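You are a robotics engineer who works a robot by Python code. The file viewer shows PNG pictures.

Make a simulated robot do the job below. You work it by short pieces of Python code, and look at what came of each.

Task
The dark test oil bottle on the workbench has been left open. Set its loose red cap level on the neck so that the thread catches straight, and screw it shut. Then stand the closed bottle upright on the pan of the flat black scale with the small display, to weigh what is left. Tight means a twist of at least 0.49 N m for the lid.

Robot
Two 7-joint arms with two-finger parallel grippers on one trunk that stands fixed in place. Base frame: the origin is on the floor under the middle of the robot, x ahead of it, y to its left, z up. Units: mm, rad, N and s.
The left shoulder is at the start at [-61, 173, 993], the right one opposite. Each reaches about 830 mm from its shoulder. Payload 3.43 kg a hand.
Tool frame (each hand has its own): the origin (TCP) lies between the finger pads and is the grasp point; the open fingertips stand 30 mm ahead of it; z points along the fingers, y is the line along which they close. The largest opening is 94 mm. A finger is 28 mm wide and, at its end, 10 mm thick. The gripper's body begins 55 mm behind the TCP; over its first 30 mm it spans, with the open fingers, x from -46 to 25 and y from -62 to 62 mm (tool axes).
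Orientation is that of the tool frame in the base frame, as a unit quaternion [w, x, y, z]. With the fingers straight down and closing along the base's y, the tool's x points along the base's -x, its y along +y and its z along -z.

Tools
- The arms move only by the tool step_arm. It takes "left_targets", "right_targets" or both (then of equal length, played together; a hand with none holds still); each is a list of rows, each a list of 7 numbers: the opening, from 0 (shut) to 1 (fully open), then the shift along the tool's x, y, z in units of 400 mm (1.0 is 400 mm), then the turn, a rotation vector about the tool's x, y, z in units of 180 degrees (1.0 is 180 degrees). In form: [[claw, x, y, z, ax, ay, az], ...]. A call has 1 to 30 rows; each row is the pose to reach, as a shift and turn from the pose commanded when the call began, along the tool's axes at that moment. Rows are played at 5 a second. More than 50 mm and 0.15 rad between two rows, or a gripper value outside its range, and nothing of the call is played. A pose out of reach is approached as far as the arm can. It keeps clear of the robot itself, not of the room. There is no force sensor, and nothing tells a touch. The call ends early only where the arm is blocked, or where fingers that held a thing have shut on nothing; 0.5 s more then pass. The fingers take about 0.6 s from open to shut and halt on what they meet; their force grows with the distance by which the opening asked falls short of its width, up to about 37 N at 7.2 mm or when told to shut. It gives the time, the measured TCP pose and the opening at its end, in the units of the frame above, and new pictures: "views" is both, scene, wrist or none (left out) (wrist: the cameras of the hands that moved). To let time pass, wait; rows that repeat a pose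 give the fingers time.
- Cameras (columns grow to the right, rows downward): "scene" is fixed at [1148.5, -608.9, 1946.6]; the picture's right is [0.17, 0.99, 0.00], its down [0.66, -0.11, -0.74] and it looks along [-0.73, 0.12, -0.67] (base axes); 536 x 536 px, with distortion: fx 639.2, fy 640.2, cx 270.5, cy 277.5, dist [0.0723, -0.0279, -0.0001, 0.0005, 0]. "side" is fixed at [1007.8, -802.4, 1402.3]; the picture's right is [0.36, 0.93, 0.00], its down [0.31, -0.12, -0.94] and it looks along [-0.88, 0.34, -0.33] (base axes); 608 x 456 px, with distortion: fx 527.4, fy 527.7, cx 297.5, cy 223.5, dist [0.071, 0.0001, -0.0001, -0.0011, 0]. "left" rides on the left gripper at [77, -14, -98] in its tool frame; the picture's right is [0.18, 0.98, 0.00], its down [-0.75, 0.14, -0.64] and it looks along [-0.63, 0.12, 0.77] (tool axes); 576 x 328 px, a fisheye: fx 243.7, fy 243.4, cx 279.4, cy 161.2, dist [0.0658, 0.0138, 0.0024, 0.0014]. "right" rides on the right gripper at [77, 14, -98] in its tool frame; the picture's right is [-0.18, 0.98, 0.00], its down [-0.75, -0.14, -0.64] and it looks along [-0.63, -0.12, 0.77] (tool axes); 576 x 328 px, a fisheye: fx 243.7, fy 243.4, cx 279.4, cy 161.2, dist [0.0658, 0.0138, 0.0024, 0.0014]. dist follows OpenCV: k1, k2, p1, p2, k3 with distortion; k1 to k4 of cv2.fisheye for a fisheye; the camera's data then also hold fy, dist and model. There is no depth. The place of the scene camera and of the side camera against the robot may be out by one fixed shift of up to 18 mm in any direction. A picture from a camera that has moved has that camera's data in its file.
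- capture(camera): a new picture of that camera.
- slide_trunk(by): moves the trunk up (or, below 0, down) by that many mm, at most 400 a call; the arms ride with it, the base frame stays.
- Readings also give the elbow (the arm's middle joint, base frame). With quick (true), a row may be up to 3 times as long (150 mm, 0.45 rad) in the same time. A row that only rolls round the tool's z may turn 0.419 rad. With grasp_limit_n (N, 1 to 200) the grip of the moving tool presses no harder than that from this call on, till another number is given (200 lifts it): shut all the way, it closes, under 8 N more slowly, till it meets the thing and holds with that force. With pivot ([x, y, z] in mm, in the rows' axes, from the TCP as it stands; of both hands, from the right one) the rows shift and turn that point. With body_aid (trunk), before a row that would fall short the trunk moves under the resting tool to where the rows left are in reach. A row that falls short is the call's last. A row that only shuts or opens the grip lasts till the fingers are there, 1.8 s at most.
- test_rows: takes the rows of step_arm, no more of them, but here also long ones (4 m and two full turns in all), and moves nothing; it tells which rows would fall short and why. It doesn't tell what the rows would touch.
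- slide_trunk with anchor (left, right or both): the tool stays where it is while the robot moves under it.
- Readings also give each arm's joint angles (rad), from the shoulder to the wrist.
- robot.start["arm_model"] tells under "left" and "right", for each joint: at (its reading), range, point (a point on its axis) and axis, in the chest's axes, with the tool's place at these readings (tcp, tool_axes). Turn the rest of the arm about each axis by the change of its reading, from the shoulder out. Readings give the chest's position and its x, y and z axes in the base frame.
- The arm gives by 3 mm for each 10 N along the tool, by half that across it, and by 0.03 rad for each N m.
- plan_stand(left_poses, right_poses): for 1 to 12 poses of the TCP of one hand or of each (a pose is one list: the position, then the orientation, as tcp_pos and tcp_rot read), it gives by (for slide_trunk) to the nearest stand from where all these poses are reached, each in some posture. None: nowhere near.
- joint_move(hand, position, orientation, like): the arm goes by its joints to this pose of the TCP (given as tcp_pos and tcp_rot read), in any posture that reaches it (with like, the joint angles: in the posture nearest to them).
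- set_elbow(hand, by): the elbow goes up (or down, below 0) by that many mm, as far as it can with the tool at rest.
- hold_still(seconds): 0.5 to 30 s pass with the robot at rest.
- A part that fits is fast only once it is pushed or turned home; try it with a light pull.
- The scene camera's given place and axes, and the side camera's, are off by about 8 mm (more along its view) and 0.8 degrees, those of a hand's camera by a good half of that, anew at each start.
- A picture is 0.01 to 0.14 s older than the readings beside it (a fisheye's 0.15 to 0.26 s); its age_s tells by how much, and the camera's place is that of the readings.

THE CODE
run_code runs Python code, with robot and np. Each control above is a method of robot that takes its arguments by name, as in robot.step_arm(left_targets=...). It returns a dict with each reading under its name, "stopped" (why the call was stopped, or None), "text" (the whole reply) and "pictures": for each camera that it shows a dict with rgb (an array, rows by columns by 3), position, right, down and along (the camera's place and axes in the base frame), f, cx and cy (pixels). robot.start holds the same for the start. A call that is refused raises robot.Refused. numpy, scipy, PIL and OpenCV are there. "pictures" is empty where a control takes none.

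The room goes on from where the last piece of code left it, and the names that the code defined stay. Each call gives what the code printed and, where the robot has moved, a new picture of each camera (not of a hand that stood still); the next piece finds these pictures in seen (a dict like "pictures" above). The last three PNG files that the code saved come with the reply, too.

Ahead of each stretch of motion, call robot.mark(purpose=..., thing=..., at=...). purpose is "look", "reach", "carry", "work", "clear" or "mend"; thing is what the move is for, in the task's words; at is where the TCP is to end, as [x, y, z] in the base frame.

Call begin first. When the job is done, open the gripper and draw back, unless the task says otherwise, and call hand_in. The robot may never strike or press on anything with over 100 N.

Request:
begin()

```text
The code runs in /workdir/runs/start0.
clock: 0.0
left_tcp_pos: [292.2, -57.2, 1214.1]
left_tcp_rot: [0.0, 0.0, 1.0, 0.001]
left_width: 93.8
left_joint angles: [-1.105, 0.552, -0.391, 0.791, -0.169, 1.957, 0.674]
left_elbow: [84.0, 102.2, 1274.7]
right_tcp_pos: [206.2, -298.7, 1243.7]
right_tcp_rot: [0.0, 0.0, 1.0, 0.0]
right_width: 94.0
right_joint angles: [0.59, -0.278, 0.513, 1.257, -0.211, 1.934, -0.202]
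right_elbow: [-50.0, -237.9, 1309.7]
trunk travel left (down, up): [-271.0, 65.0]
chest position: [-91.9, 0.1, 998.8]
chest axes: [[0.9886, 0.0, -0.1506], [0.0, 1.0, 0.0], [0.1506, 0.0, 0.9886]]
at 0 s; pictures: scene, right, left, side
```

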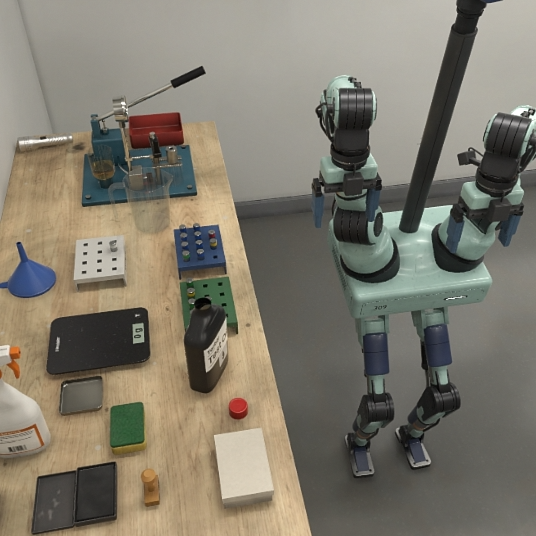

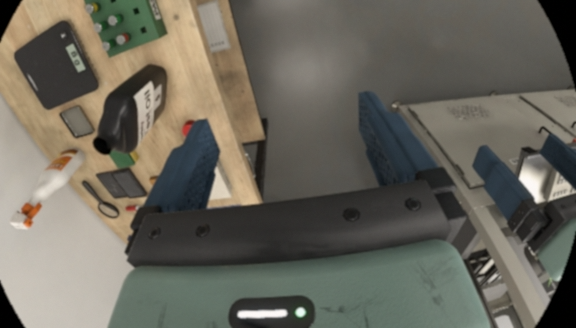

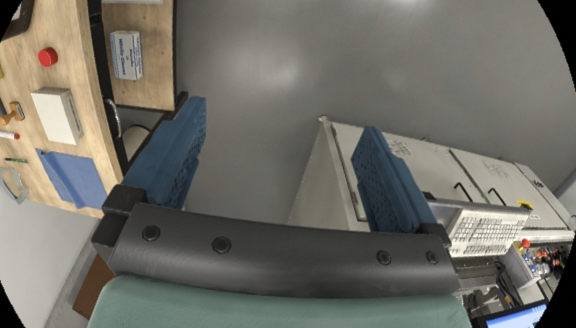

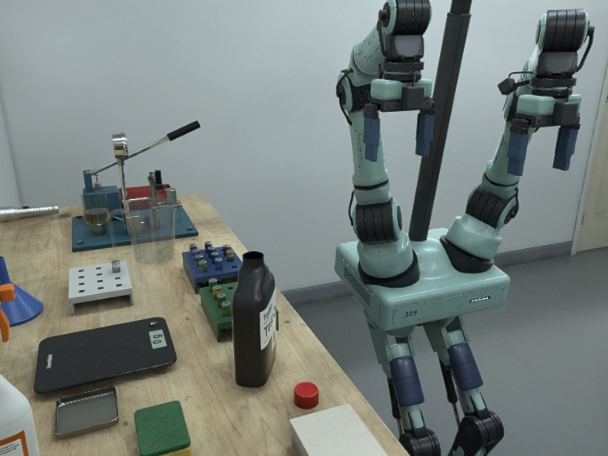

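```python
import json
s=robot.start
print(s.keys())
for k,v in s.items():
    if k not in('pictures',): print(k, v)
for c,p in s['pictures'].items():
    print(c,{k:(v if k!='rgb' else v.shape) for k,v in p.items()})
from PIL import Image
def crop(p,box,sc,name):
    im=Image.fromarray(p['rgb']).crop(box); im=im.resize((im.width*sc,im.height*sc),Image.BICUBIC); im.save(name)
P=s['pictures']
crop(P['scene'],(30,260,290,460),4,'a.png')
crop(P['side'],(20,230,360,456),3,'b.png')
```

```text
dict_keys(['stopped', 'text', 'clock', 'left_tcp_pos', 'left_tcp_rot', 'left_width', 'left_joint angles', 'left_elbow', 'right_tcp_pos', 'right_tcp_rot', 'right_width', 'right_joint angles', 'right_elbow', 'trunk travel left (down, up)', 'chest position', 'chest axes', 'pictures', 'arm_model'])
stopped None
text clock: 0.0
left_tcp_pos: [292.2, -57.2, 1214.1]
left_tcp_rot: [0.0, 0.0, 1.0, 0.001]
left_width: 93.8
left_joint angles: [-1.105, 0.552, -0.391, 0.791, -0.169, 1.957, 0.674]
left_elbow: [84.0, 102.2, 1274.7]
right_tcp_pos: [206.2, -298.7, 1243.7]
right_tcp_rot: [0.0, 0.0, 1.0, 0.0]
right_width: 94.0
right_joint angles: [0.59, -0.278, 0.513, 1.257, -0.211, 1.934, -0.202]
right_elbow: [-50.0, -237.9, 1309.7]
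trunk travel left (down, up): [-271.0, 65.0]
chest position: [-91.9, 0.1, 998.8]
chest axes: [[0.9886, 0.0, -0.1506], [0.0, 1.0, 0.0], [0.1506, 0.0, 0.9886]]
clock 0.0
left_tcp_pos [292.2, -57.2, 1214.1]
left_tcp_rot [0.0, 0.0, 1.0, 0.001]
left_width 93.8
left_joint angles [-1.105, 0.552, -0.391, 0.791, -0.169, 1.957, 0.674]
left_elbow [84.0, 102.2, 1274.7]
right_tcp_pos [206.2, -298.7, 1243.7]
right_tcp_rot [0.0, 0.0, 1.0, 0.0]
right_width 94.0
right_joint angles [0.59, -0.278, 0.513, 1.257, -0.211, 1.934, -0.202]
right_elbow [-50.0, -237.9, 1309.7]
trunk travel left (down, up) [-271.0, 65.0]
chest position [-91.9, 0.1, 998.8]
chest axes [[0.9886, 0.0, -0.1506], [0.0, 1.0, 0.0], [0.1506, 0.0, 0.9886]]
arm_model {'left': {'at': [-1.10549, 0.55117, -0.39078, 0.79063, -0.16912, 1.95739, 0.6744], 'range': [[-2.25147, 2.25147], [-1.46608, 2.05949], [-2.56563, 2.56563], [0.03491, 2.56563], [-2.86234, 2.86234], [-2.00713, 2.00713], [-3.00197, 3.00197]], 'point': [[30.0, 119.2, -148.5], [30.0, 173.4, 0.0], [52.7, 159.2, 92.9], [130.4, 102.2, 300.1], [181.7, 60.1, 377.1], [314.9, -56.8, 474.7], [325.5, -56.9, 405.5]], 'axis': [[0.0, 0.3429, 0.9394], [0.8937, 0.4214, -0.1538], [-0.235, 0.1476, -0.9607], [0.6808, 0.7305, -0.0543], [-0.6584, 0.5777, -0.4824], [0.6171, 0.7813, 0.0936], [-0.151, 0.0008, 0.9886]], 'slides': [False, False, False, False, False, False, False], 'tcp': [345.9, -57.0, 272.0], 'tool_axes': [[-0.9886, -0.0004, -0.151], [-0.0002, 1.0, -0.0008], [0.151, -0.0008, -0.9886]]}, 'right': {'at': [0.58922, -0.27681, 0.5133, 1.25681, -0.21153, 1.934, -0.20159], 'range': [[-2.25147, 2.25147], [-1.46608, 2.05949], [-2.56563, 2.56563], [0.03491, 2.56563], [-2.86234, 2.86234], [-2.00713, 2.00713], [-3.00197, 3.00197]], 'point': [[30.0, -119.2, -148.5], [30.0, -173.4, 0.0],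 [8.0, -191.5, 92.4], [-8.9, -238.6, 315.4], [54.0, -261.2, 392.0], [226.4, -299.0, 491.0], [236.9, -299.0, 421.8]], 'axis': [[0.0, 0.3429, -0.9394], [0.5557, 0.781, 0.2851], [-0.2273, -0.1871, 0.9557], [0.0914, 0.9729, 0.2123], [0.852, -0.1867, 0.4891], [0.1976, 0.9798, 0.03], [0.1506, -0.0001, -0.9886]], 'slides': [False, False, False, False, False, False, False], 'tcp': [257.3, -299.0, 288.3], 'tool_axes': [[-0.9886, -0.0004, -0.1506], [-0.0004, 1.0, -0.0002], [0.1506, -0.0001, -0.9886]]}}
scene {'position': array([1148.5, -608.9, 1946.6]), 'right': array([0.1681, 0.9858, 0.    ]), 'down': array([ 0.6624, -0.113 , -0.7406]), 'along': array([-0.7301,  0.1245, -0.6719]), 'f': 639.2, 'cx': 270.5, 'cy': 277.5, 'fy': 640.2, 'dist': array([ 0.0723, -0.0279, -0.0001,  0.0005,  0.    ]), 'model': 'radial', 'age_s': 0.063, 'rgb': (536, 536, 3)}
right {'position': array([ 129.2, -286.1, 1341. ]), 'right': array([ 0.1827,  0.9832, -0.0014]), 'down': array([ 0.7536, -0.139 ,  0.6425]), 'along': array([ 0.6316, -0.1184, -0.7663]), 'f': 243.7, 'cx': 279.4, 'cy': 161.2, 'fy': 243.4, 'dist': array([0.0658, 0.0138, 0.0024, 0.0014]), 'model': 'fisheye', 'age_s': 0.2, 'rgb': (328, 576, 3)}
left {'position': array([ 215.1,  -71.2, 1312. ]), 'right': array([-0.1851,  0.9827, -0.0021]), 'down': array([0.7528, 0.1431, 0.6425]), 'along': array([ 0.6317,  0.1173, -0.7662]), 'f': 243.7, 'cx': 279.4, 'cy': 161.2, 'fy': 243.4, 'dist': array([0.0658, 0.0138, 0.0024, 0.0014]), 'model': 'fisheye', 'age_s': 0.233, 'rgb': (328, 576, 3)}
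side {'position': array([1007.8, -802.4, 1402.3]), 'right': array([0.3607, 0.9327, 0.    ]), 'down': array([ 0.3108, -0.1202, -0.9428]), 'along': array([-0.8794,  0.3401, -0.3333]), 'f': 527.4, 'cx': 297.5, 'cy': 223.5, 'fy': 527.7, 'dist': array([ 0.071 ,  0.0001, -0.0001, -0.0011,  0.    ]), 'model': 'radial', 'age_s': 0.045, 'rgb': (456, 608, 3)}
at 0 s; pictures: a.png, b.png
```

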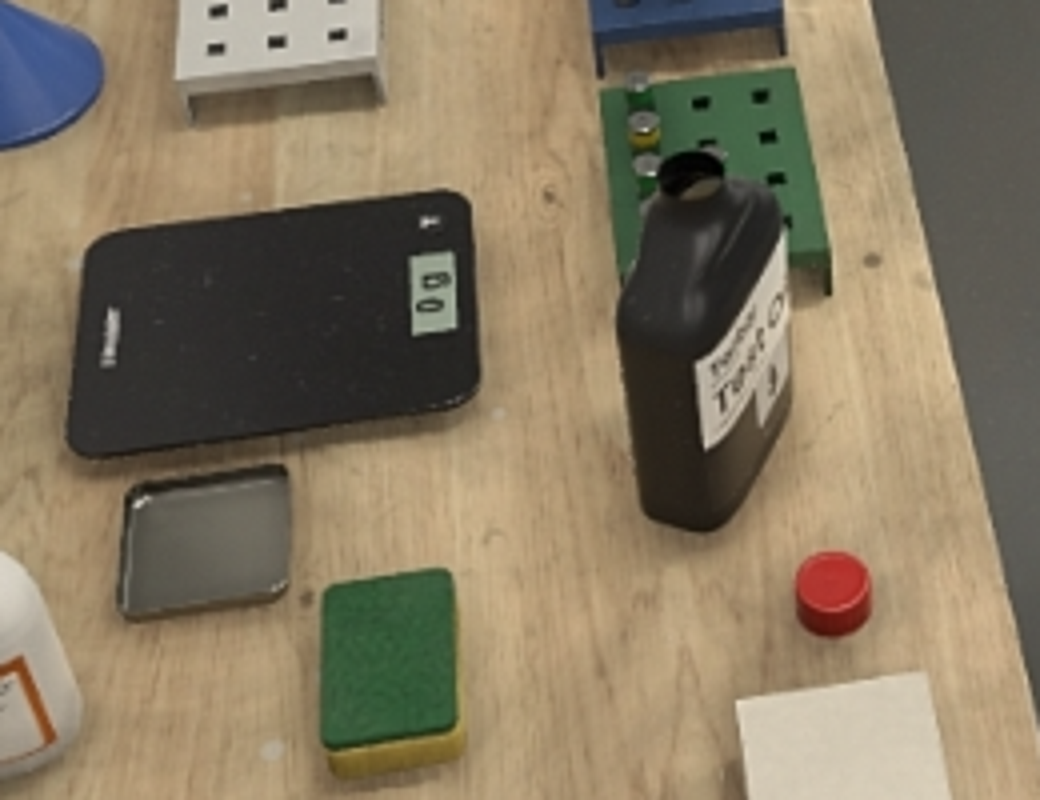

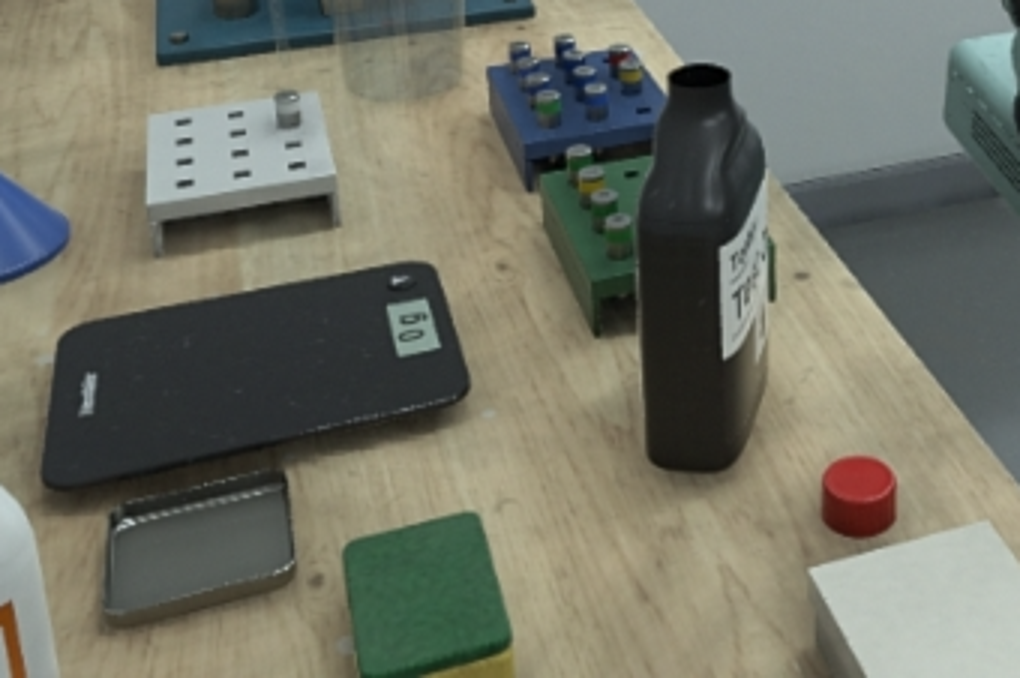

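```python
import cv2
from scipy.spatial.transform import Rotation as Rot
from PIL import ImageDraw
def KD(p):
    return np.array([[p['f'],0,p['cx']],[0,p['fy'],p['cy']],[0,0,1.]]), np.array(p['dist'],float)
def RC(p): 
    M=np.array([p['right'],p['down'],p['along']],float).T
    u,_,vt=np.linalg.svd(M); return u@vt
def ray(p,uv):
    K,D=KD(p); a=np.array([[uv]],float)
    n=(cv2.fisheye.undistortPoints(a,K,D) if p['model']=='fisheye' else cv2.undistortPoints(a,K,D))[0,0]
    d=RC(p)@np.array([n[0],n[1],1]); return np.array(p['position'],float), d/np.linalg.norm(d)
def proj(p,X):
    K,D=KD(p); X=np.atleast_2d(np.array(X,float)); c=(X-p['position'])@RC(p)
    if p['model']=='fisheye': u,_=cv2.fisheye.projectPoints(c[None],np.zeros(3),np.zeros(3),K,D)
    else: u,_=cv2.projectPoints(c,np.zeros(3),np.zeros(3),K,D)
    return u.reshape(-1,2)
def tri(obs):
    A=np.zeros((3,3));b=np.zeros(3);R=[]
    for p,uv in obs:
        o,d=ray(p,uv);M=np.eye(3)-np.outer(d,d);A+=M;b+=M@o;R.append((o,M))
    X=np.linalg.solve(A,b); return X.round(1),[round(float(np.linalg.norm(M@(X-o))),1) for o,M in R]
def onz(p,uv,z):
    o,d=ray(p,uv); return (o+d*(z-o[2])/d[2]).round(1)
def zoom(p,box,sc,name,pts=None,gamma=1.0,grid=10):
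    a=p['rgb']
    if gamma!=1: a=(255*(a/255.)**gamma).astype(np.uint8)
    im=Image.fromarray(a).crop(box); im=im.resize((im.width*sc,im.height*sc),Image.BICUBIC)
    d=ImageDraw.Draw(im)
    if grid:
        for x in range(-(-box[0]//grid)*grid,box[2],grid):
            X=(x-box[0]+.5)*sc; d.line([(X,0),(X,8)],fill='yellow'); d.text((X+2,8),str(x),fill='yellow')
        for y in range(-(-box[1]//grid)*grid,box[3],grid):
            Y=(y-box[1]+.5)*sc; d.line([(0,Y),(8,Y)],fill='yellow'); d.text((10,Y-4),str(y),fill='yellow')
    if pts is not None:
        for u,v in pts:
            X=(u-box[0]+.5)*sc;Y=(v-box[1]+.5)*sc; d.ellipse([X-1.2,Y-1.2,X+1.2,Y+1.2],fill='cyan')
    im.save(name)
zoom(P['scene'],(175,285,265,425),7,'a.png',gamma=.7)
zoom(P['side'],(222,240,332,415),6,'b.png',gamma=.7)
zoom(P['right'],(0,0,230,200),5,'c.png',gamma=.7)
```

```text
at 0 s; pictures: a.png, b.png, c.png
```

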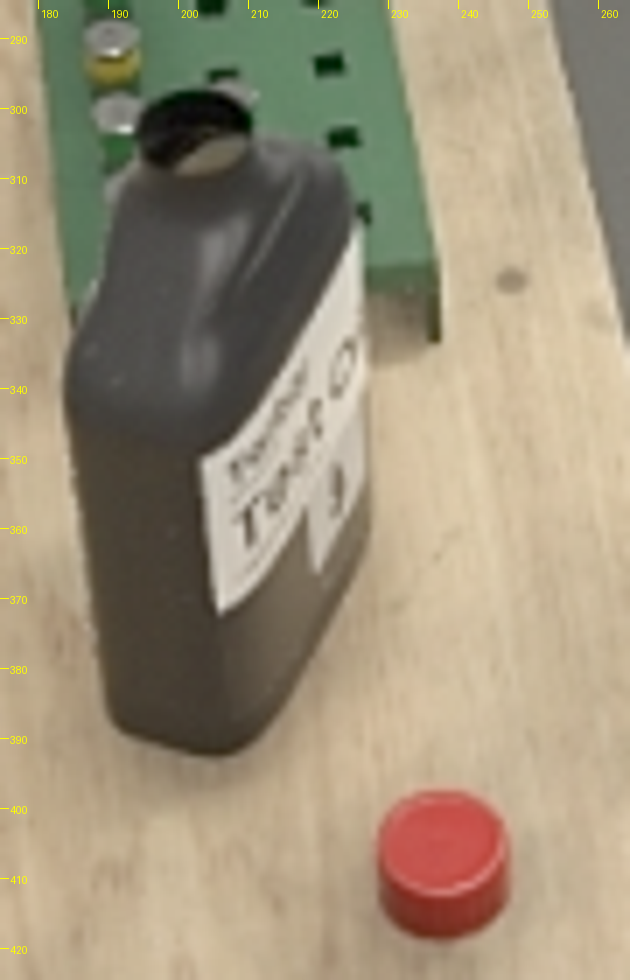

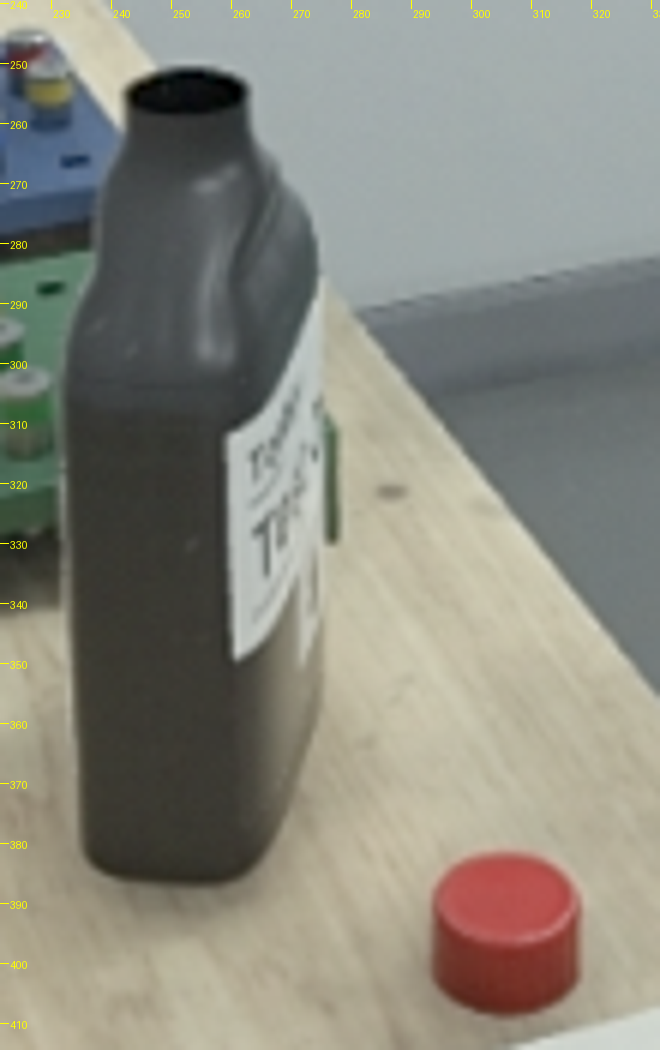

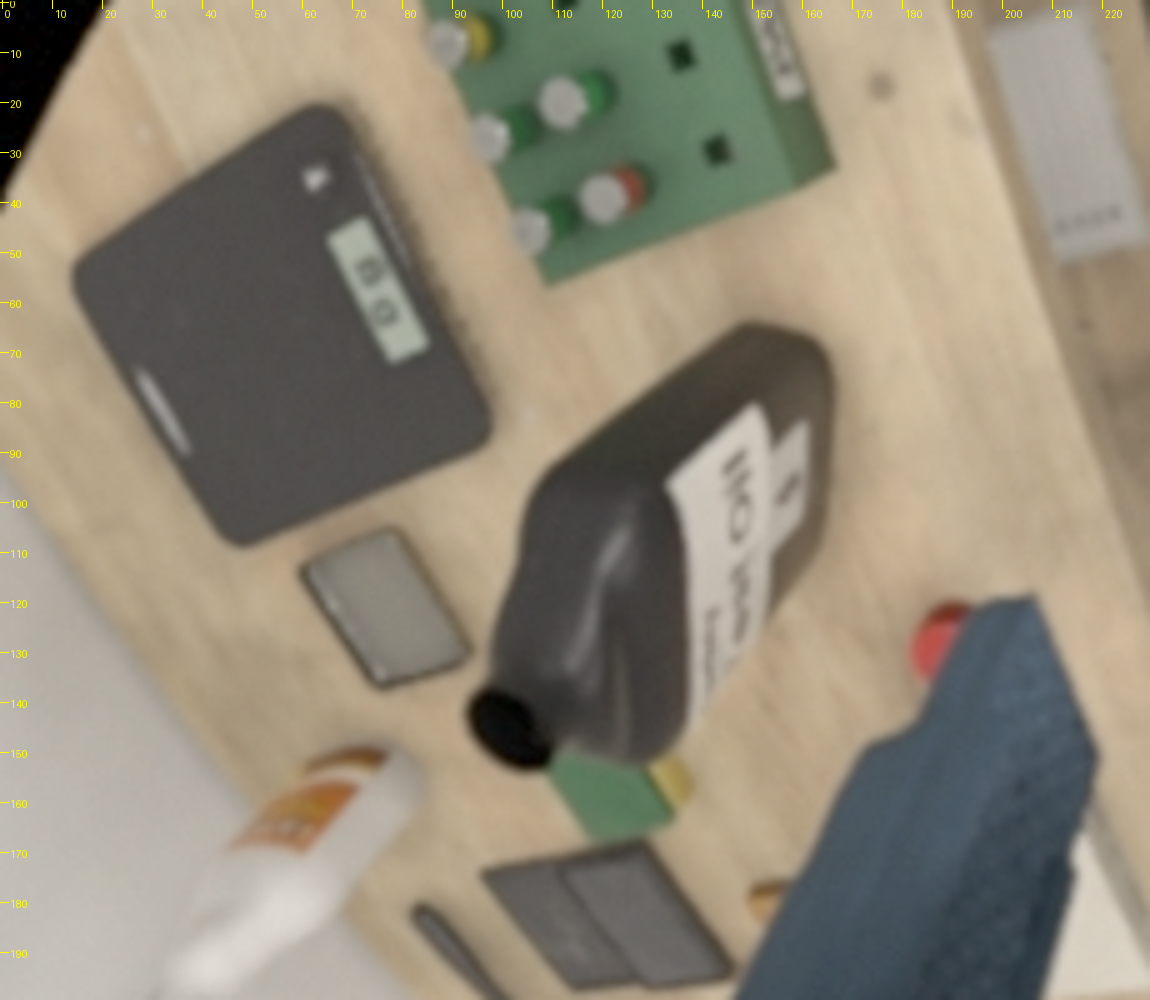

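```python
zoom(P['left'],(0,0,130,160),7,'a.png',gamma=.8)
sc,sd,L,R=P['scene'],P['side'],P['left'],P['right']
print('neck',tri([(sc,(202.3,303.3)),(sd,(252.6,254.7))]),tri([(sc,(202.3,303.3)),(sd,(252.6,254.7)),(R,(101,145))]))
print('cap',tri([(sc,(237.6,404.6)),(sd,(305.8,388.9))]),tri([(sc,(237.6,404.6)),(sd,(305.8,388.9)),(L,(45,57.5))]))
print('knot',tri([(sc,(247.5,324.5)),(sd,(286.6,321.3))]),tri([(sc,(247.5,324.5)),(sd,(286.6,321.3)),(R,(175.7,16.5))]))
print('T',tri([(sc,(137,314.8)),(sd,(153.3,323.3))]),tri([(sc,(137,314.8)),(sd,(153.3,323.3)),(R,(62.7,35))]))
print('disp',tri([(sc,(137.8,333)),(sd,(157.3,338.7))]),tri([(sc,(137.8,333)),(sd,(157.3,338.7)),(R,(75.3,57.5))]))
print('white spot',tri([(sc,(154,363)),(sd,(182.3,367.5))]),tri([(sc,(154,363)),(sd,(182.3,367.5)),(R,(106,82.5))]))
for c in(sc,sd): print(proj(c,[s['left_tcp_pos'],s['right_tcp_pos']]))
def fingers(pos,w):
    pos=np.array(pos);return [pos+[a,b*(w/2+t),-30] for a in(-14,14) for b in(-1,1) for t in (0,10)]
pts=fingers(s['left_tcp_pos'],94)+fingers(s['right_tcp_pos'],94)
zoom(sc,(300,140,536,270),5,'b.png',proj(sc,pts))
zoom(sd,(350,70,600,190),5,'c.png',proj(sd,pts))
```

```text
neck (array([ 252.8, -589.1, 1073.9]), [1.6, 1.6]) (array([ 261.7, -590.3, 1079.6]), [3.1, 2.5, 1.3])
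cap (array([ 360.8, -540.4,  882.5]), [2.4, 2.4]) (array([ 371.4, -543.1,  893.3]), [3.8, 3.5, 1.0])
knot (array([ 126. , -487. ,  864.2]), [2.3, 2.3]) (array([ 134.5, -487.5,  869.7]), [4.4, 1.8, 3.6])
T (array([  66. , -737.6,  880.4]), [1.7, 1.7]) (array([  79.5, -737.4,  890.1]), [3.4, 2.8, 1.0])
disp (array([ 123., -737.,  879.]), [1.5, 1.5]) (array([ 134.2, -736.7,  887.4]), [3.1, 2.2, 1.1])
white spot (array([ 200.9, -705.9,  859.7]), [1.4, 1.4]) (array([ 214.1, -705.6,  870.3]), [3.8, 2.3, 2.1])
[[487.90886268 230.12421962]
 [349.26210813 203.3171563 ]]
[[544.90470838 147.20287775]
 [400.46571433 132.11522848]]
at 0 s; pictures: a.png, b.png, c.png
```

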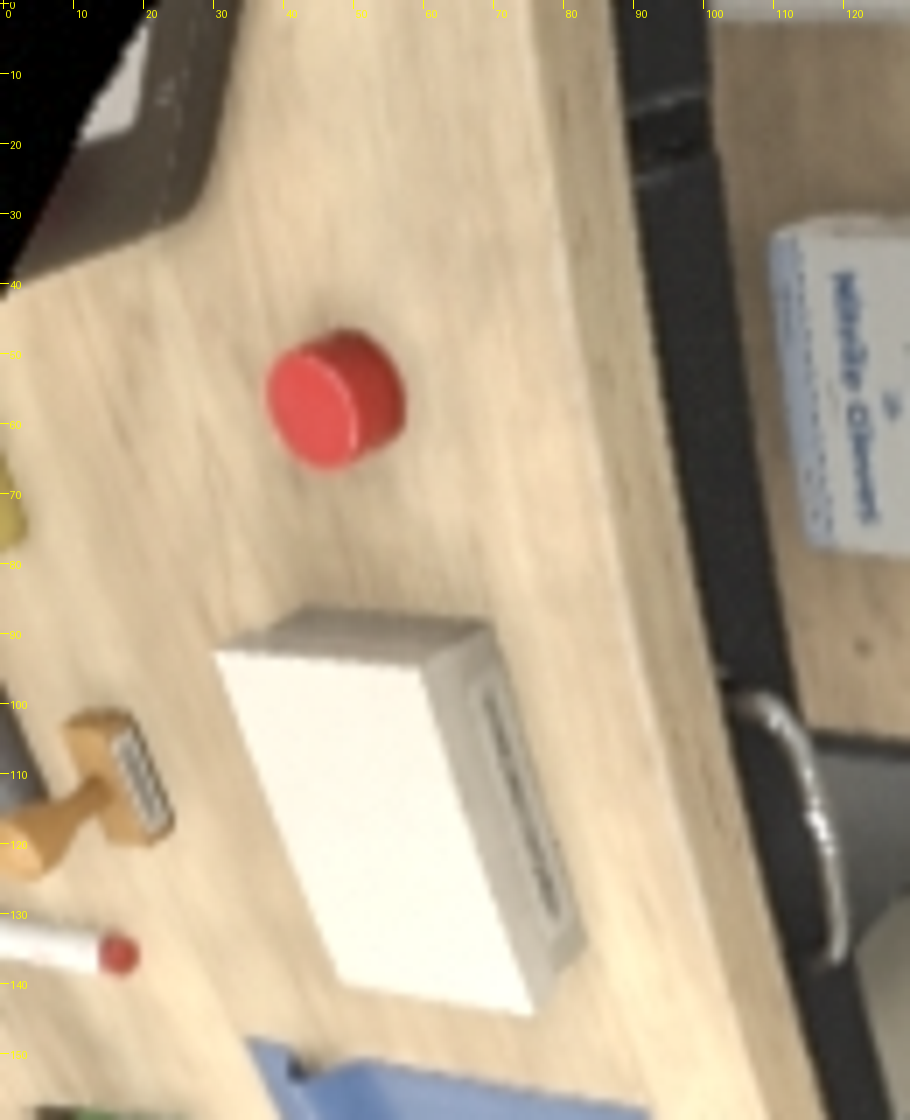

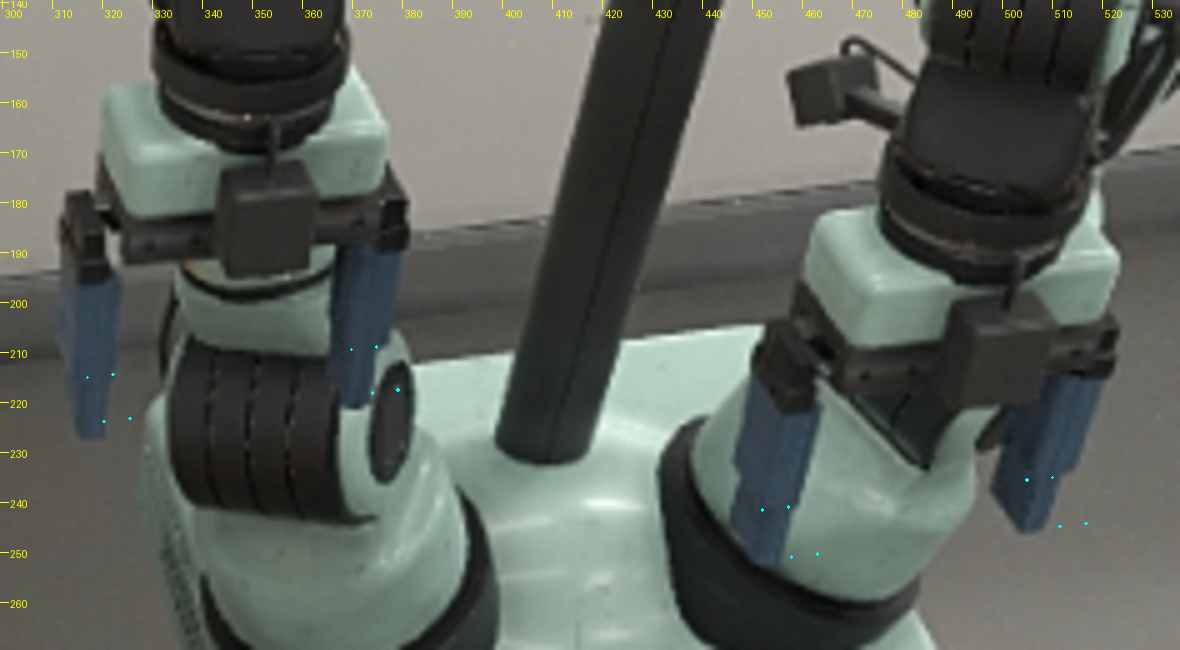

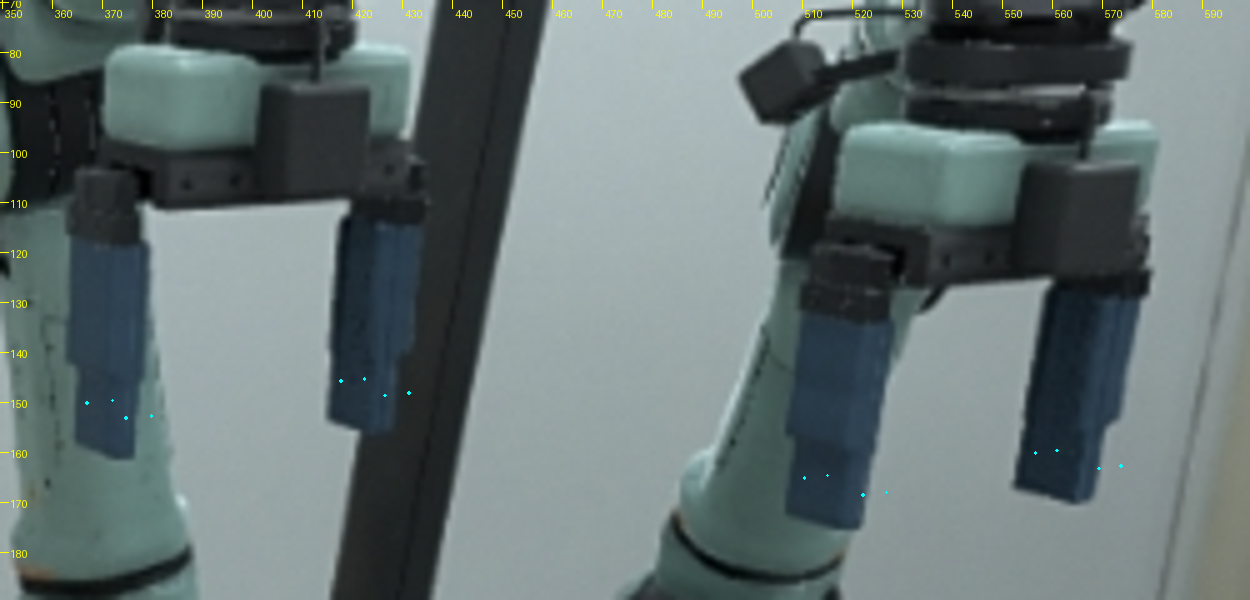

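```python
zoom(sc,(40,270,290,520),5,'a.png',gamma=.8)
zoom(sd,(25,270,400,456),4,'b.png',gamma=.8)
zoom(R,(120,80,460,280),4,'c.png',gamma=.7)
```

```text
at 0 s; pictures: a.png, b.png, c.png
```

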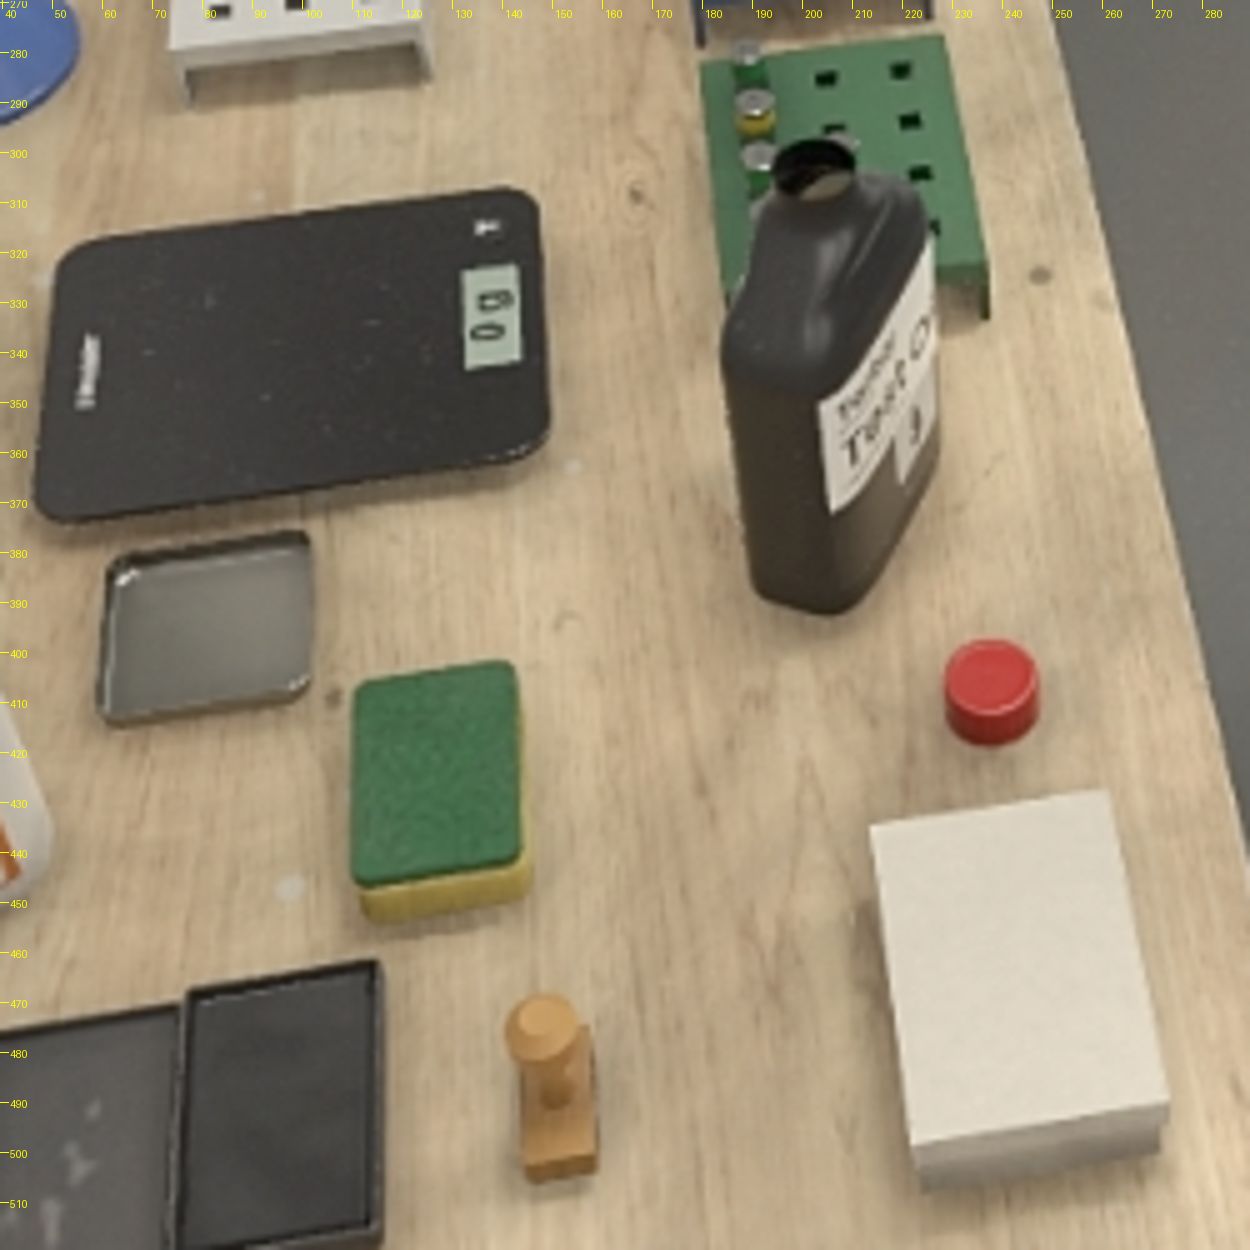

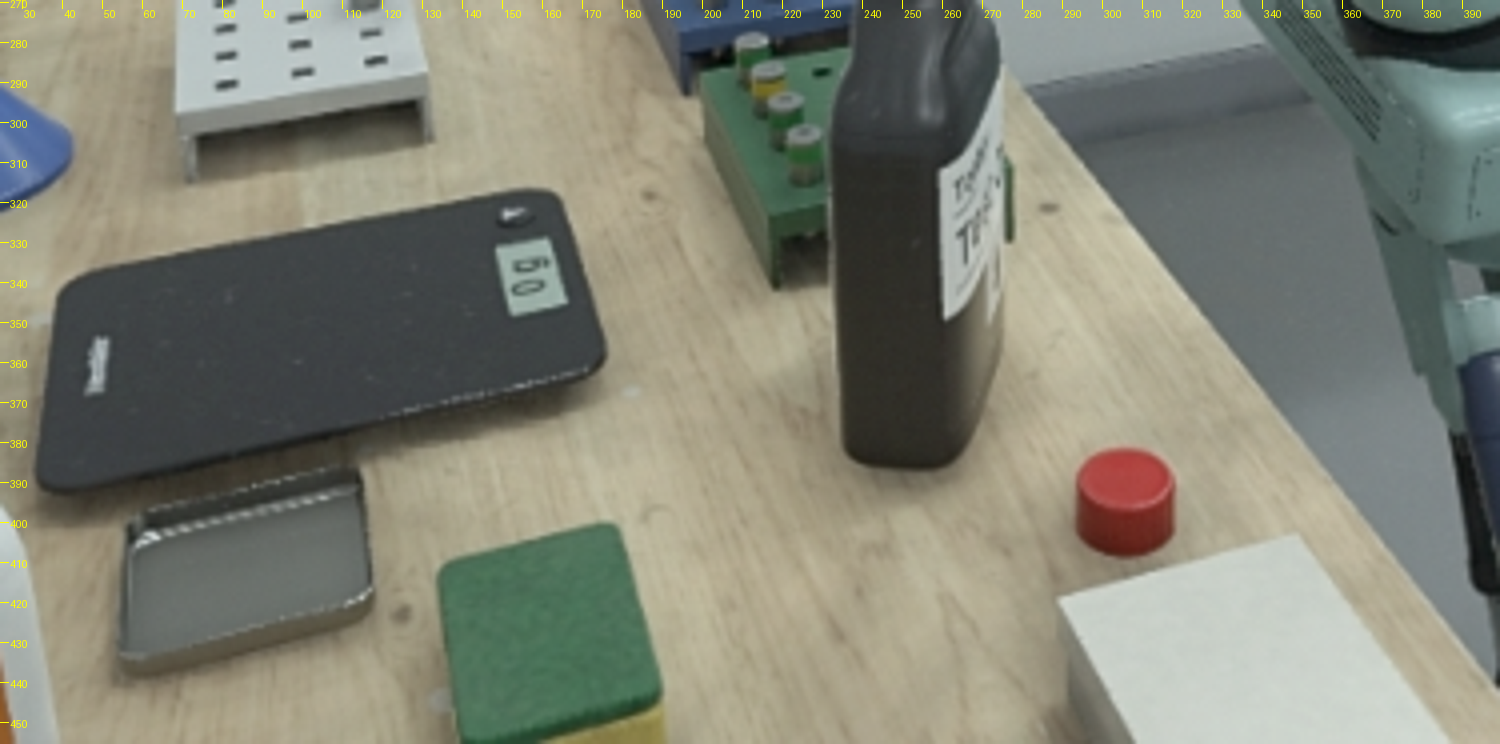

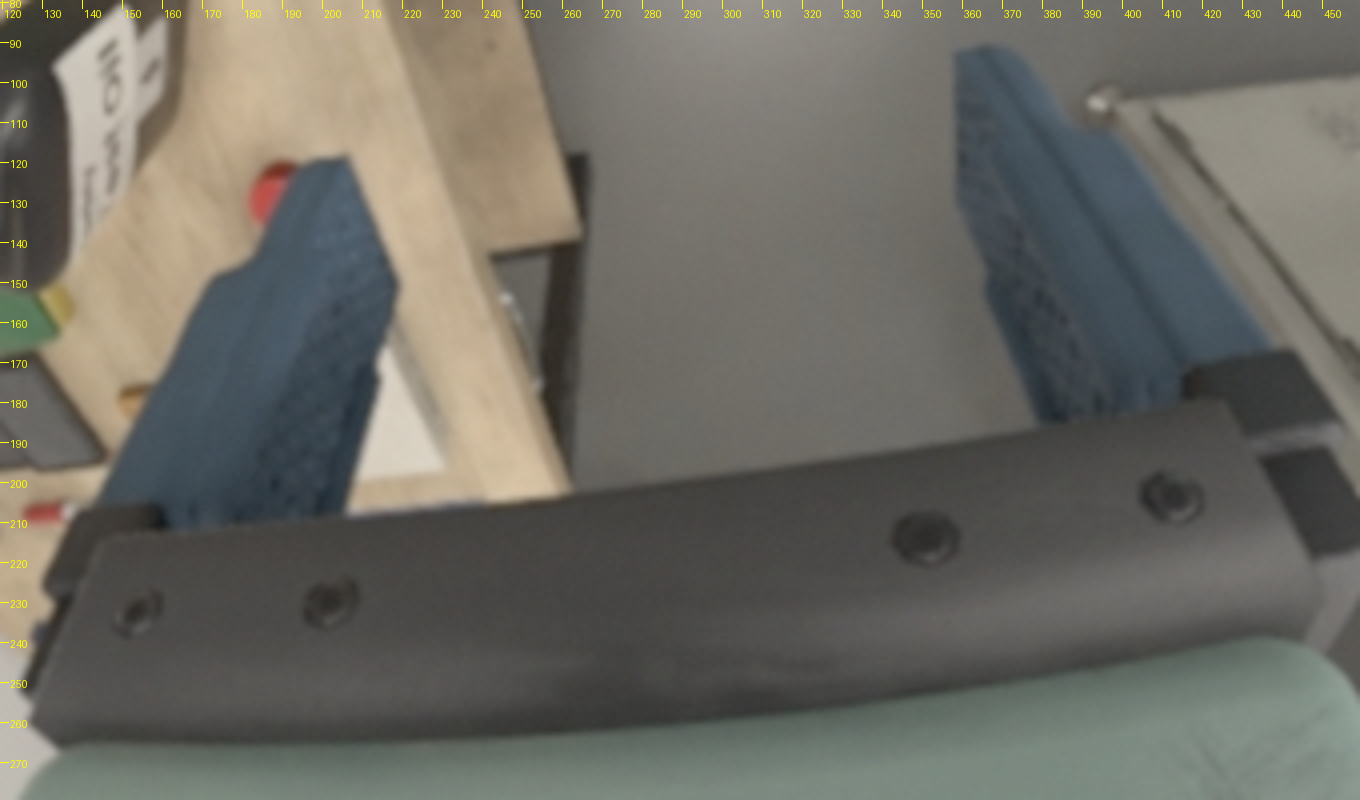

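```python
from scipy.optimize import least_squares
def Q2R(q): return Rot.from_quat([q[1],q[2],q[3],q[0]]).as_matrix()
def R2Q(M): q=Rot.from_matrix(M).as_quat(); return [float(q[3]),float(q[0]),float(q[1]),float(q[2])]
def cv(b,s_,d): return {k:(b[0]+v[0]/s_-.5,b[1]+v[1]/s_-.5) for k,v in d.items()}
OBS=[] # (camname,pic,ptname,uv,sigma)
def add(cn,p,d,sig=.6):
    for k,v in d.items(): OBS.append((cn,p,k,v,sig))
add('scene',sc,cv((40,270),5,dict(k1=(1040,275),k2=(636,196),k3=(333,698),w=(573,466),T=(486,227),d1=(463,269),d2=(518,264),d3=(522,364),d4=(465,370),A=(870,826),B=(1107,790),C=(1169,1103),D=(910,1143),logo=(89,371),rc=(988,319),ny=(755,101),ng=(759,155),l1=(819,401),l2=(831,513))))
add('scene',sc,dict(neck=(202.0,303.0),cap=(237.4,404.6)))
add('side',sd,cv((25,270),4,dict(k1=(1049,207),k2=(649,195),k3=(402,613),w=(631,392),T=(513,214),d1=(495,246),d2=(550,237),d3=(568,307),d4=(511,316),A=(1058,598),B=(1298,534),logo=(97,365),rc=(1013,243),ny=(769,68),ng=(786,100),l1=(938,169),l2=(945,321))))
add('side',sd,dict(neck=(252.6,254.7),cap=(305.8,388.9)))
add('right',R,cv((0,0),5,dict(k1=(881,85),T=(316,178),d1=(328,236),d2=(362,217),d3=(430,344),d4=(392,364),logo=(163,412),w=(531,415),rc=(836,168),ny=(446,45),ng=(488,137),neck=(509,729))))
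add('right',R,cv((120,80),4,dict(C=(445,470))))
add('left',L,cv((0,0),7,dict(A=(215,652),B=(421,667),C=(532,1015),D=(341,982),cap=(312,407))))
FIX={'f1':(219.2,-350.7,1213.7),'f2':(219.2,-246.7,1213.7),'f3':(305.2,-109.2,1184.1),'f4':(305.2,-5.2,1184.1)}
add('scene',sc,cv((300,140),5,dict(f1=(92,439),f2=(355,408),f3=(767,566),f4=(1034,532))),.8)
add('side',sd,cv((350,70),5,dict(f1=(122,459),f2=(380,433),f3=(850,528),f4=(1081,502))),.8)
Rr=Q2R(s['right_tcp_rot']);pr=np.array(s['right_tcp_pos'])
for n,t in dict(g1=(13,-47,30),g2=(-13,-47,30),g3=(13,47,30),g4=(-13,47,30)).items(): FIX[n]=pr+Rr@np.array(t)
g=cv((120,80),4,dict(g1=(350,155),g2=(399,285),g3=(955,52),g4=(956,203)))
for n in g: print(n,g[n],proj(R,FIX[n]))
add('right',R,g,1.5)
CAL={c:np.zeros(6) for c in('scene','side','left','right')}
def corr(cn,p,c=None):
    c=CAL[cn] if c is None else c
    M=RC(p); q=dict(p); q['position']=np.array(p['position'])+M@c[:3]
    M2=M@Rot.from_rotvec(c[3:]).as_matrix(); q['right'],q['down'],q['along']=M2.T; return q
TABLE={'k1','k2','k3','w','rc'}
def BA(verbose=True):
    global PT,ZT
    names=sorted({o[2] for o in OBS}-set(FIX)); cams=list(CAL)
    X0=[tri([(corr(o[0],o[1]),o[3]) for o in OBS if o[2]==n])[0] for n in names]
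    def f(x):
        C={c:x[6*i:6*i+6]*[1,1,1,1e-3,1e-3,1e-3] for i,c in enumerate(cams)}
        Pn={n:x[25+3*i:28+3*i] for i,n in enumerate(names)}; Pn.update(FIX); r=[]; cache={}
        for cn,p,k,uv,sg in OBS:
            if id(p) not in cache: cache[id(p)]=corr(cn,p,C[cn])
            r+=list((proj(cache[id(p)],Pn[k])[0]-uv)/sg)
        for c in cams:
            a,b=(10,.012) if c in('scene','side') else (3,.006)
            r+=list(C[c][:3]/a)+list(C[c][3:]/b)
        for n in TABLE:
            if n in Pn: r.append((Pn[n][2]-x[24])/.4)
        return np.array(r)
    x0=np.r_[np.concatenate([CAL[c]*[1,1,1,1e3,1e3,1e3] for c in cams]),868,np.ravel(X0)]
    o=least_squares(f,x0,loss='soft_l1',f_scale=1.5,max_nfev=25); x=o.x
    for i,c in enumerate(cams): CAL[c]=x[6*i:6*i+6]*[1,1,1,1e-3,1e-3,1e-3]
    PT={n:x[25+3*i:28+3*i] for i,n in enumerate(names)}; ZT=x[24]
    sdv=np.sqrt(np.diag(np.linalg.inv(o.jac.T@o.jac)))
    if verbose:
        for c in cams: print(c,CAL[c].round(4))
        print('table',ZT,sdv[24])
        for i,n in enumerate(names): print(n,PT[n].round(1),sdv[25+3*i:28+3*i].round(1))
        r=f(x)
        for i,ob in enumerate(OBS):
            e=r[2*i:2*i+2]*ob[4]
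            if np.linalg.norm(e)>1: print('res',ob[0],ob[2],e.round(1))
np.set_printoptions(suppress=True,linewidth=160)
BA()
```

```text
g1 (207.0, 118.25) [[203.50224483 120.1931116 ]]
g2 (219.25, 150.75) [[217.15395828 152.77949586]]
g3 (358.25, 92.5) [[358.57447096  94.82862965]]
g4 (358.5, 130.25) [[358.55614159 131.80025486]]
scene [  0.572   -5.4804 -14.6455   0.0006   0.0056   0.0072]
side [-1.5615 -9.9082 -1.0026  0.0044  0.0073  0.0039]
left [ 0.0162 -0.5067 -0.3919  0.0016 -0.0002  0.0005]
right [-0.2717  1.8184 -3.2194  0.0004 -0.0039 -0.0013]
table 883.2463396700275 2.4764788963914346
A [ 443.6 -593.4  920.4] [2.4 1.8 2.5]
B [ 443.3 -501.8  919.6] [2.2 1.6 2.3]
C [ 575.5 -502.4  921.1] [2.3 1.8 2.5]
D [ 574.5 -593.6  921.4] [2.6 2.  2.9]
T [  79.6 -731.   904.1] [2.7 2.6 3. ]
cap [ 368.3 -537.6  901.3] [2.3 1.7 2.4]
d1 [ 102.8 -742.   902.2] [2.6 2.6 2.9]
d2 [ 103.2 -717.8  902. ] [2.6 2.5 2.9]
d3 [ 163.6 -718.3  899.9] [2.5 2.4 2.8]
d4 [ 164.5 -742.6  901.9] [2.6 2.5 2.8]
k1 [ 135.1 -482.1  883.3] [2.  1.7 2.5]
k2 [  49.2 -663.3  883.3] [3.2 2.5 2.5]
k3 [ 317.6 -800.4  883.2] [2.7 2.5 2.5]
l1 [ 314.6 -593.2 1018.4] [3.6 1.8 2.9]
l2 [ 317.1 -592.9  953.3] [3.7 1.8 3.3]
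logo [ 135.4 -904.3  901.9] [3.1 3.3 3.2]
neck [ 259.1 -584.5 1090. ] [1.7 1.6 1.5]
ng [ 100.6 -603.2  948.6] [2.1 2.  2.5]
ny [  66.1 -602.8  950.1] [2.2 2.1 2.5]
rc [ 159.3 -510.1  883.3] [2.  1.7 2.5]
w [ 212.3 -700.2  883.2] [2.4 2.3 2.5]
at 0 s; pictures: none, as the robot has not moved
```

```python
csc,csd,cR,cL=[corr(n,P[n]) for n in('scene','side','right','left')]
def circ(c,r,n=36): a=np.linspace(0,2*np.pi,n,endpoint=False); return np.array(c,float)+np.c_[r*np.cos(a),r*np.sin(a),0*a]
def rrect(c,a,b,r,yaw,z):
    pts=[]
    for i,(sx,sy) in enumerate([(1,1),(-1,1),(-1,-1),(1,-1)]):
        for t in np.linspace(0,np.pi/2,6)+i*np.pi/2: pts.append([sx*(a-r)+r*np.cos(t),sy*(b-r)+r*np.sin(t)])
    for t in np.linspace(-1,1,9): pts+=[[t*(a-r),b],[t*(a-r),-b]]
    for t in np.linspace(-1,1,3): pts+=[[a,t*(b-r)],[-a,t*(b-r)]]
    pts=np.array(pts)@np.array([[np.cos(yaw),np.sin(yaw)],[-np.sin(yaw),np.cos(yaw)]])+np.array(c)[:2]
    return np.c_[pts,np.full(len(pts),z)]
print([onz(csc,u,882) for u in[(190,386),(205,392.5),(211,390),(227,361)]])
print([onz(cR,u,882) for u in[(149,64),(163,68),(166,78),(163,108)]])
M=np.r_[rrect((259,-584.5),52,25,14,np.radians(-25),883),rrect((259,-584.5),52,25,14,np.radians(-25),1020),circ(PT['neck'],15.5),circ(PT['cap'],19),circ(PT['cap']-[0,0,22],19)]
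zoom(P['scene'],(175,285,265,425),7,'a.png',proj(csc,M),gamma=.7)
zoom(P['side'],(222,240,332,415),6,'b.png',proj(csd,M),gamma=.7)
zoom(P['right'],(80,50,220,170),7,'c.png',proj(cR,M),gamma=.7)
```

```text
[array([ 289. , -628.2,  882. ]), array([ 311.7, -598.8,  882. ]), array([ 307.5, -585.7,  882. ]), array([ 235.1, -542.7,  882. ])]
[array([ 206.3, -574.2,  882. ]), array([ 223.2, -547.2,  882. ]), array([ 245.3, -549.8,  882. ]), array([ 309.3, -587.7,  882. ])]
at 0 s; pictures: a.png, b.png, c.png
```

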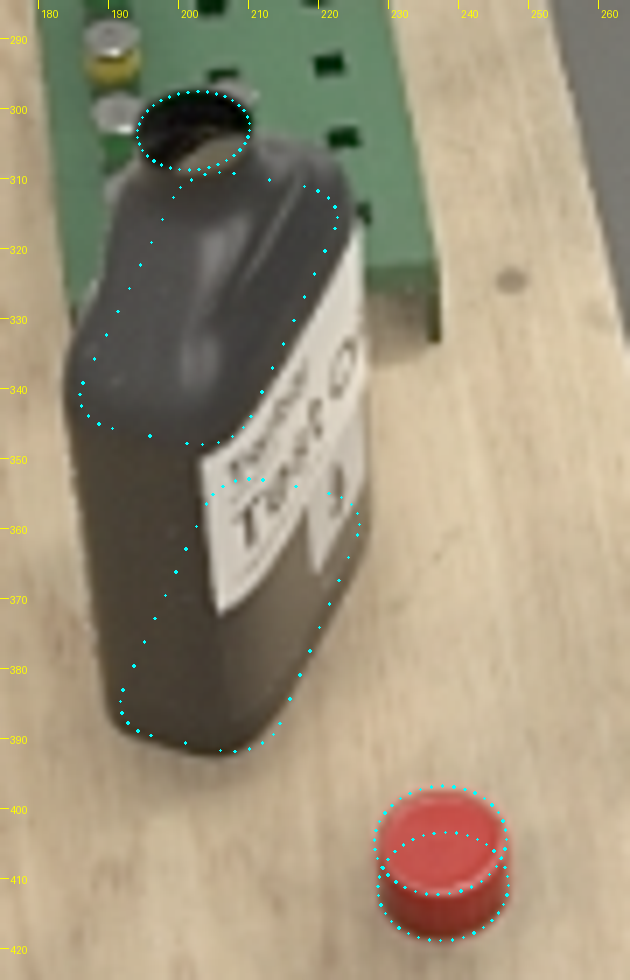

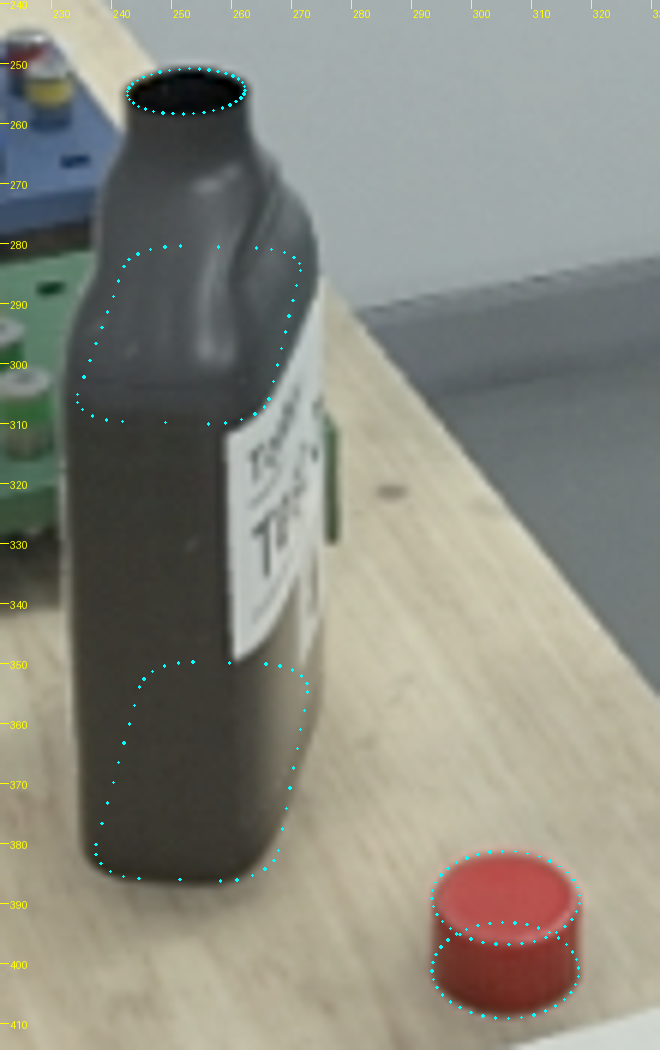

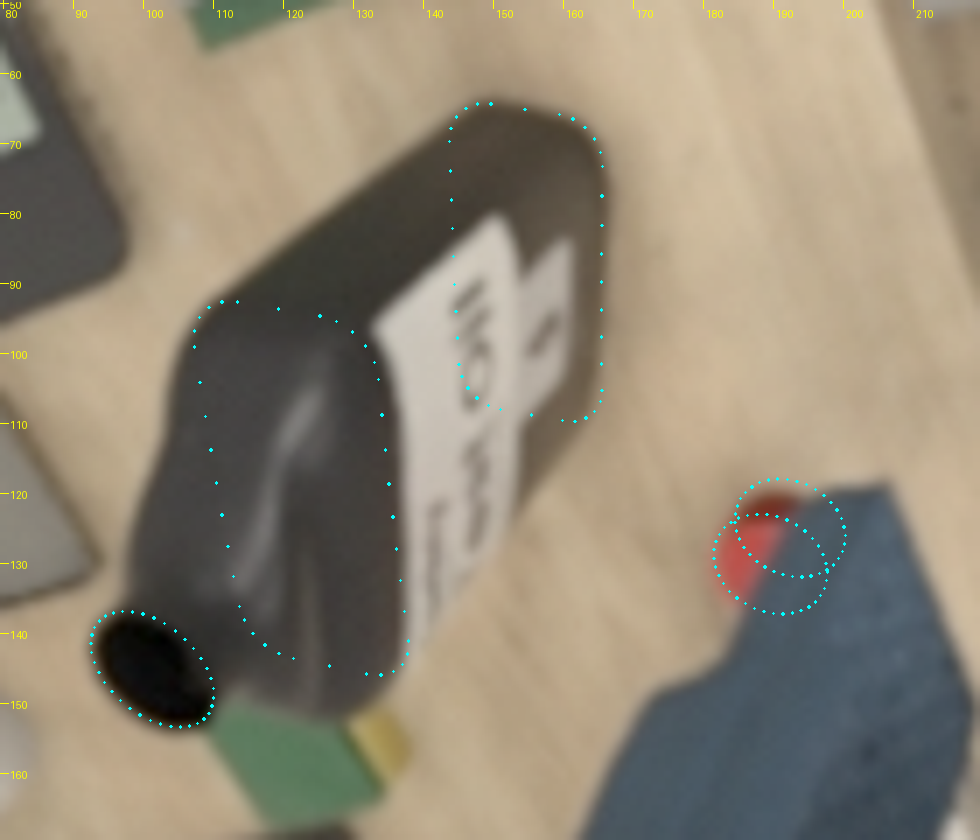

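```python
def Rside(psi,up=True,pitch=0):
    psi=np.radians(psi);pt=np.radians(pitch)
    z=np.array([np.cos(psi)*np.cos(pt),np.sin(psi)*np.cos(pt),-np.sin(pt)])
    y=np.array([np.sin(psi),-np.cos(psi),0])*(1 if up else -1); x=np.cross(y,z); return np.c_[x,y,z]
def Rdown(yaw): return Rot.from_euler('z',yaw,degrees=True).as_matrix()@np.diag([-1.,1,-1])
N=np.array([259,-584.5,1090.])
for psi in(-27,-35,-45,-55,-65):
  for back in(20,40,55):
    out=[]
    for up in(True,False):
        Rm=Rside(psi,up); p=np.array([N[0],N[1],1000])-back*Rm[:,2]
        r=robot.plan_stand(left_poses=[list(map(float,p))+R2Q(Rm)])
        out.append(r['text'][:120])
    print(psi,back,out)
```

```text
-27 20 ['by: None', 'by: None']
-27 40 ['by: None', 'by: None']
-27 55 ['by: None', 'by: None']
-35 20 ['by: None', 'by: None']
-35 40 ['by: None', 'by: None']
-35 55 ['by: None', 'by: None']
-45 20 ['by: None', 'by: None']
-45 40 ['by: None', 'by: None']
-45 55 ['by: 0.0', 'by: 0.0']
-55 20 ['by: None', 'by: None']
-55 40 ['by: 0.0', 'by: 0.0']
-55 55 ['by: 0.0', 'by: 0.0']
-65 20 ['by: None', 'by: None']
-65 40 ['by: 0.0', 'by: 0.0']
-65 55 ['by: 0.0', 'by: 0.0']
at 0 s; pictures: scene, side
```

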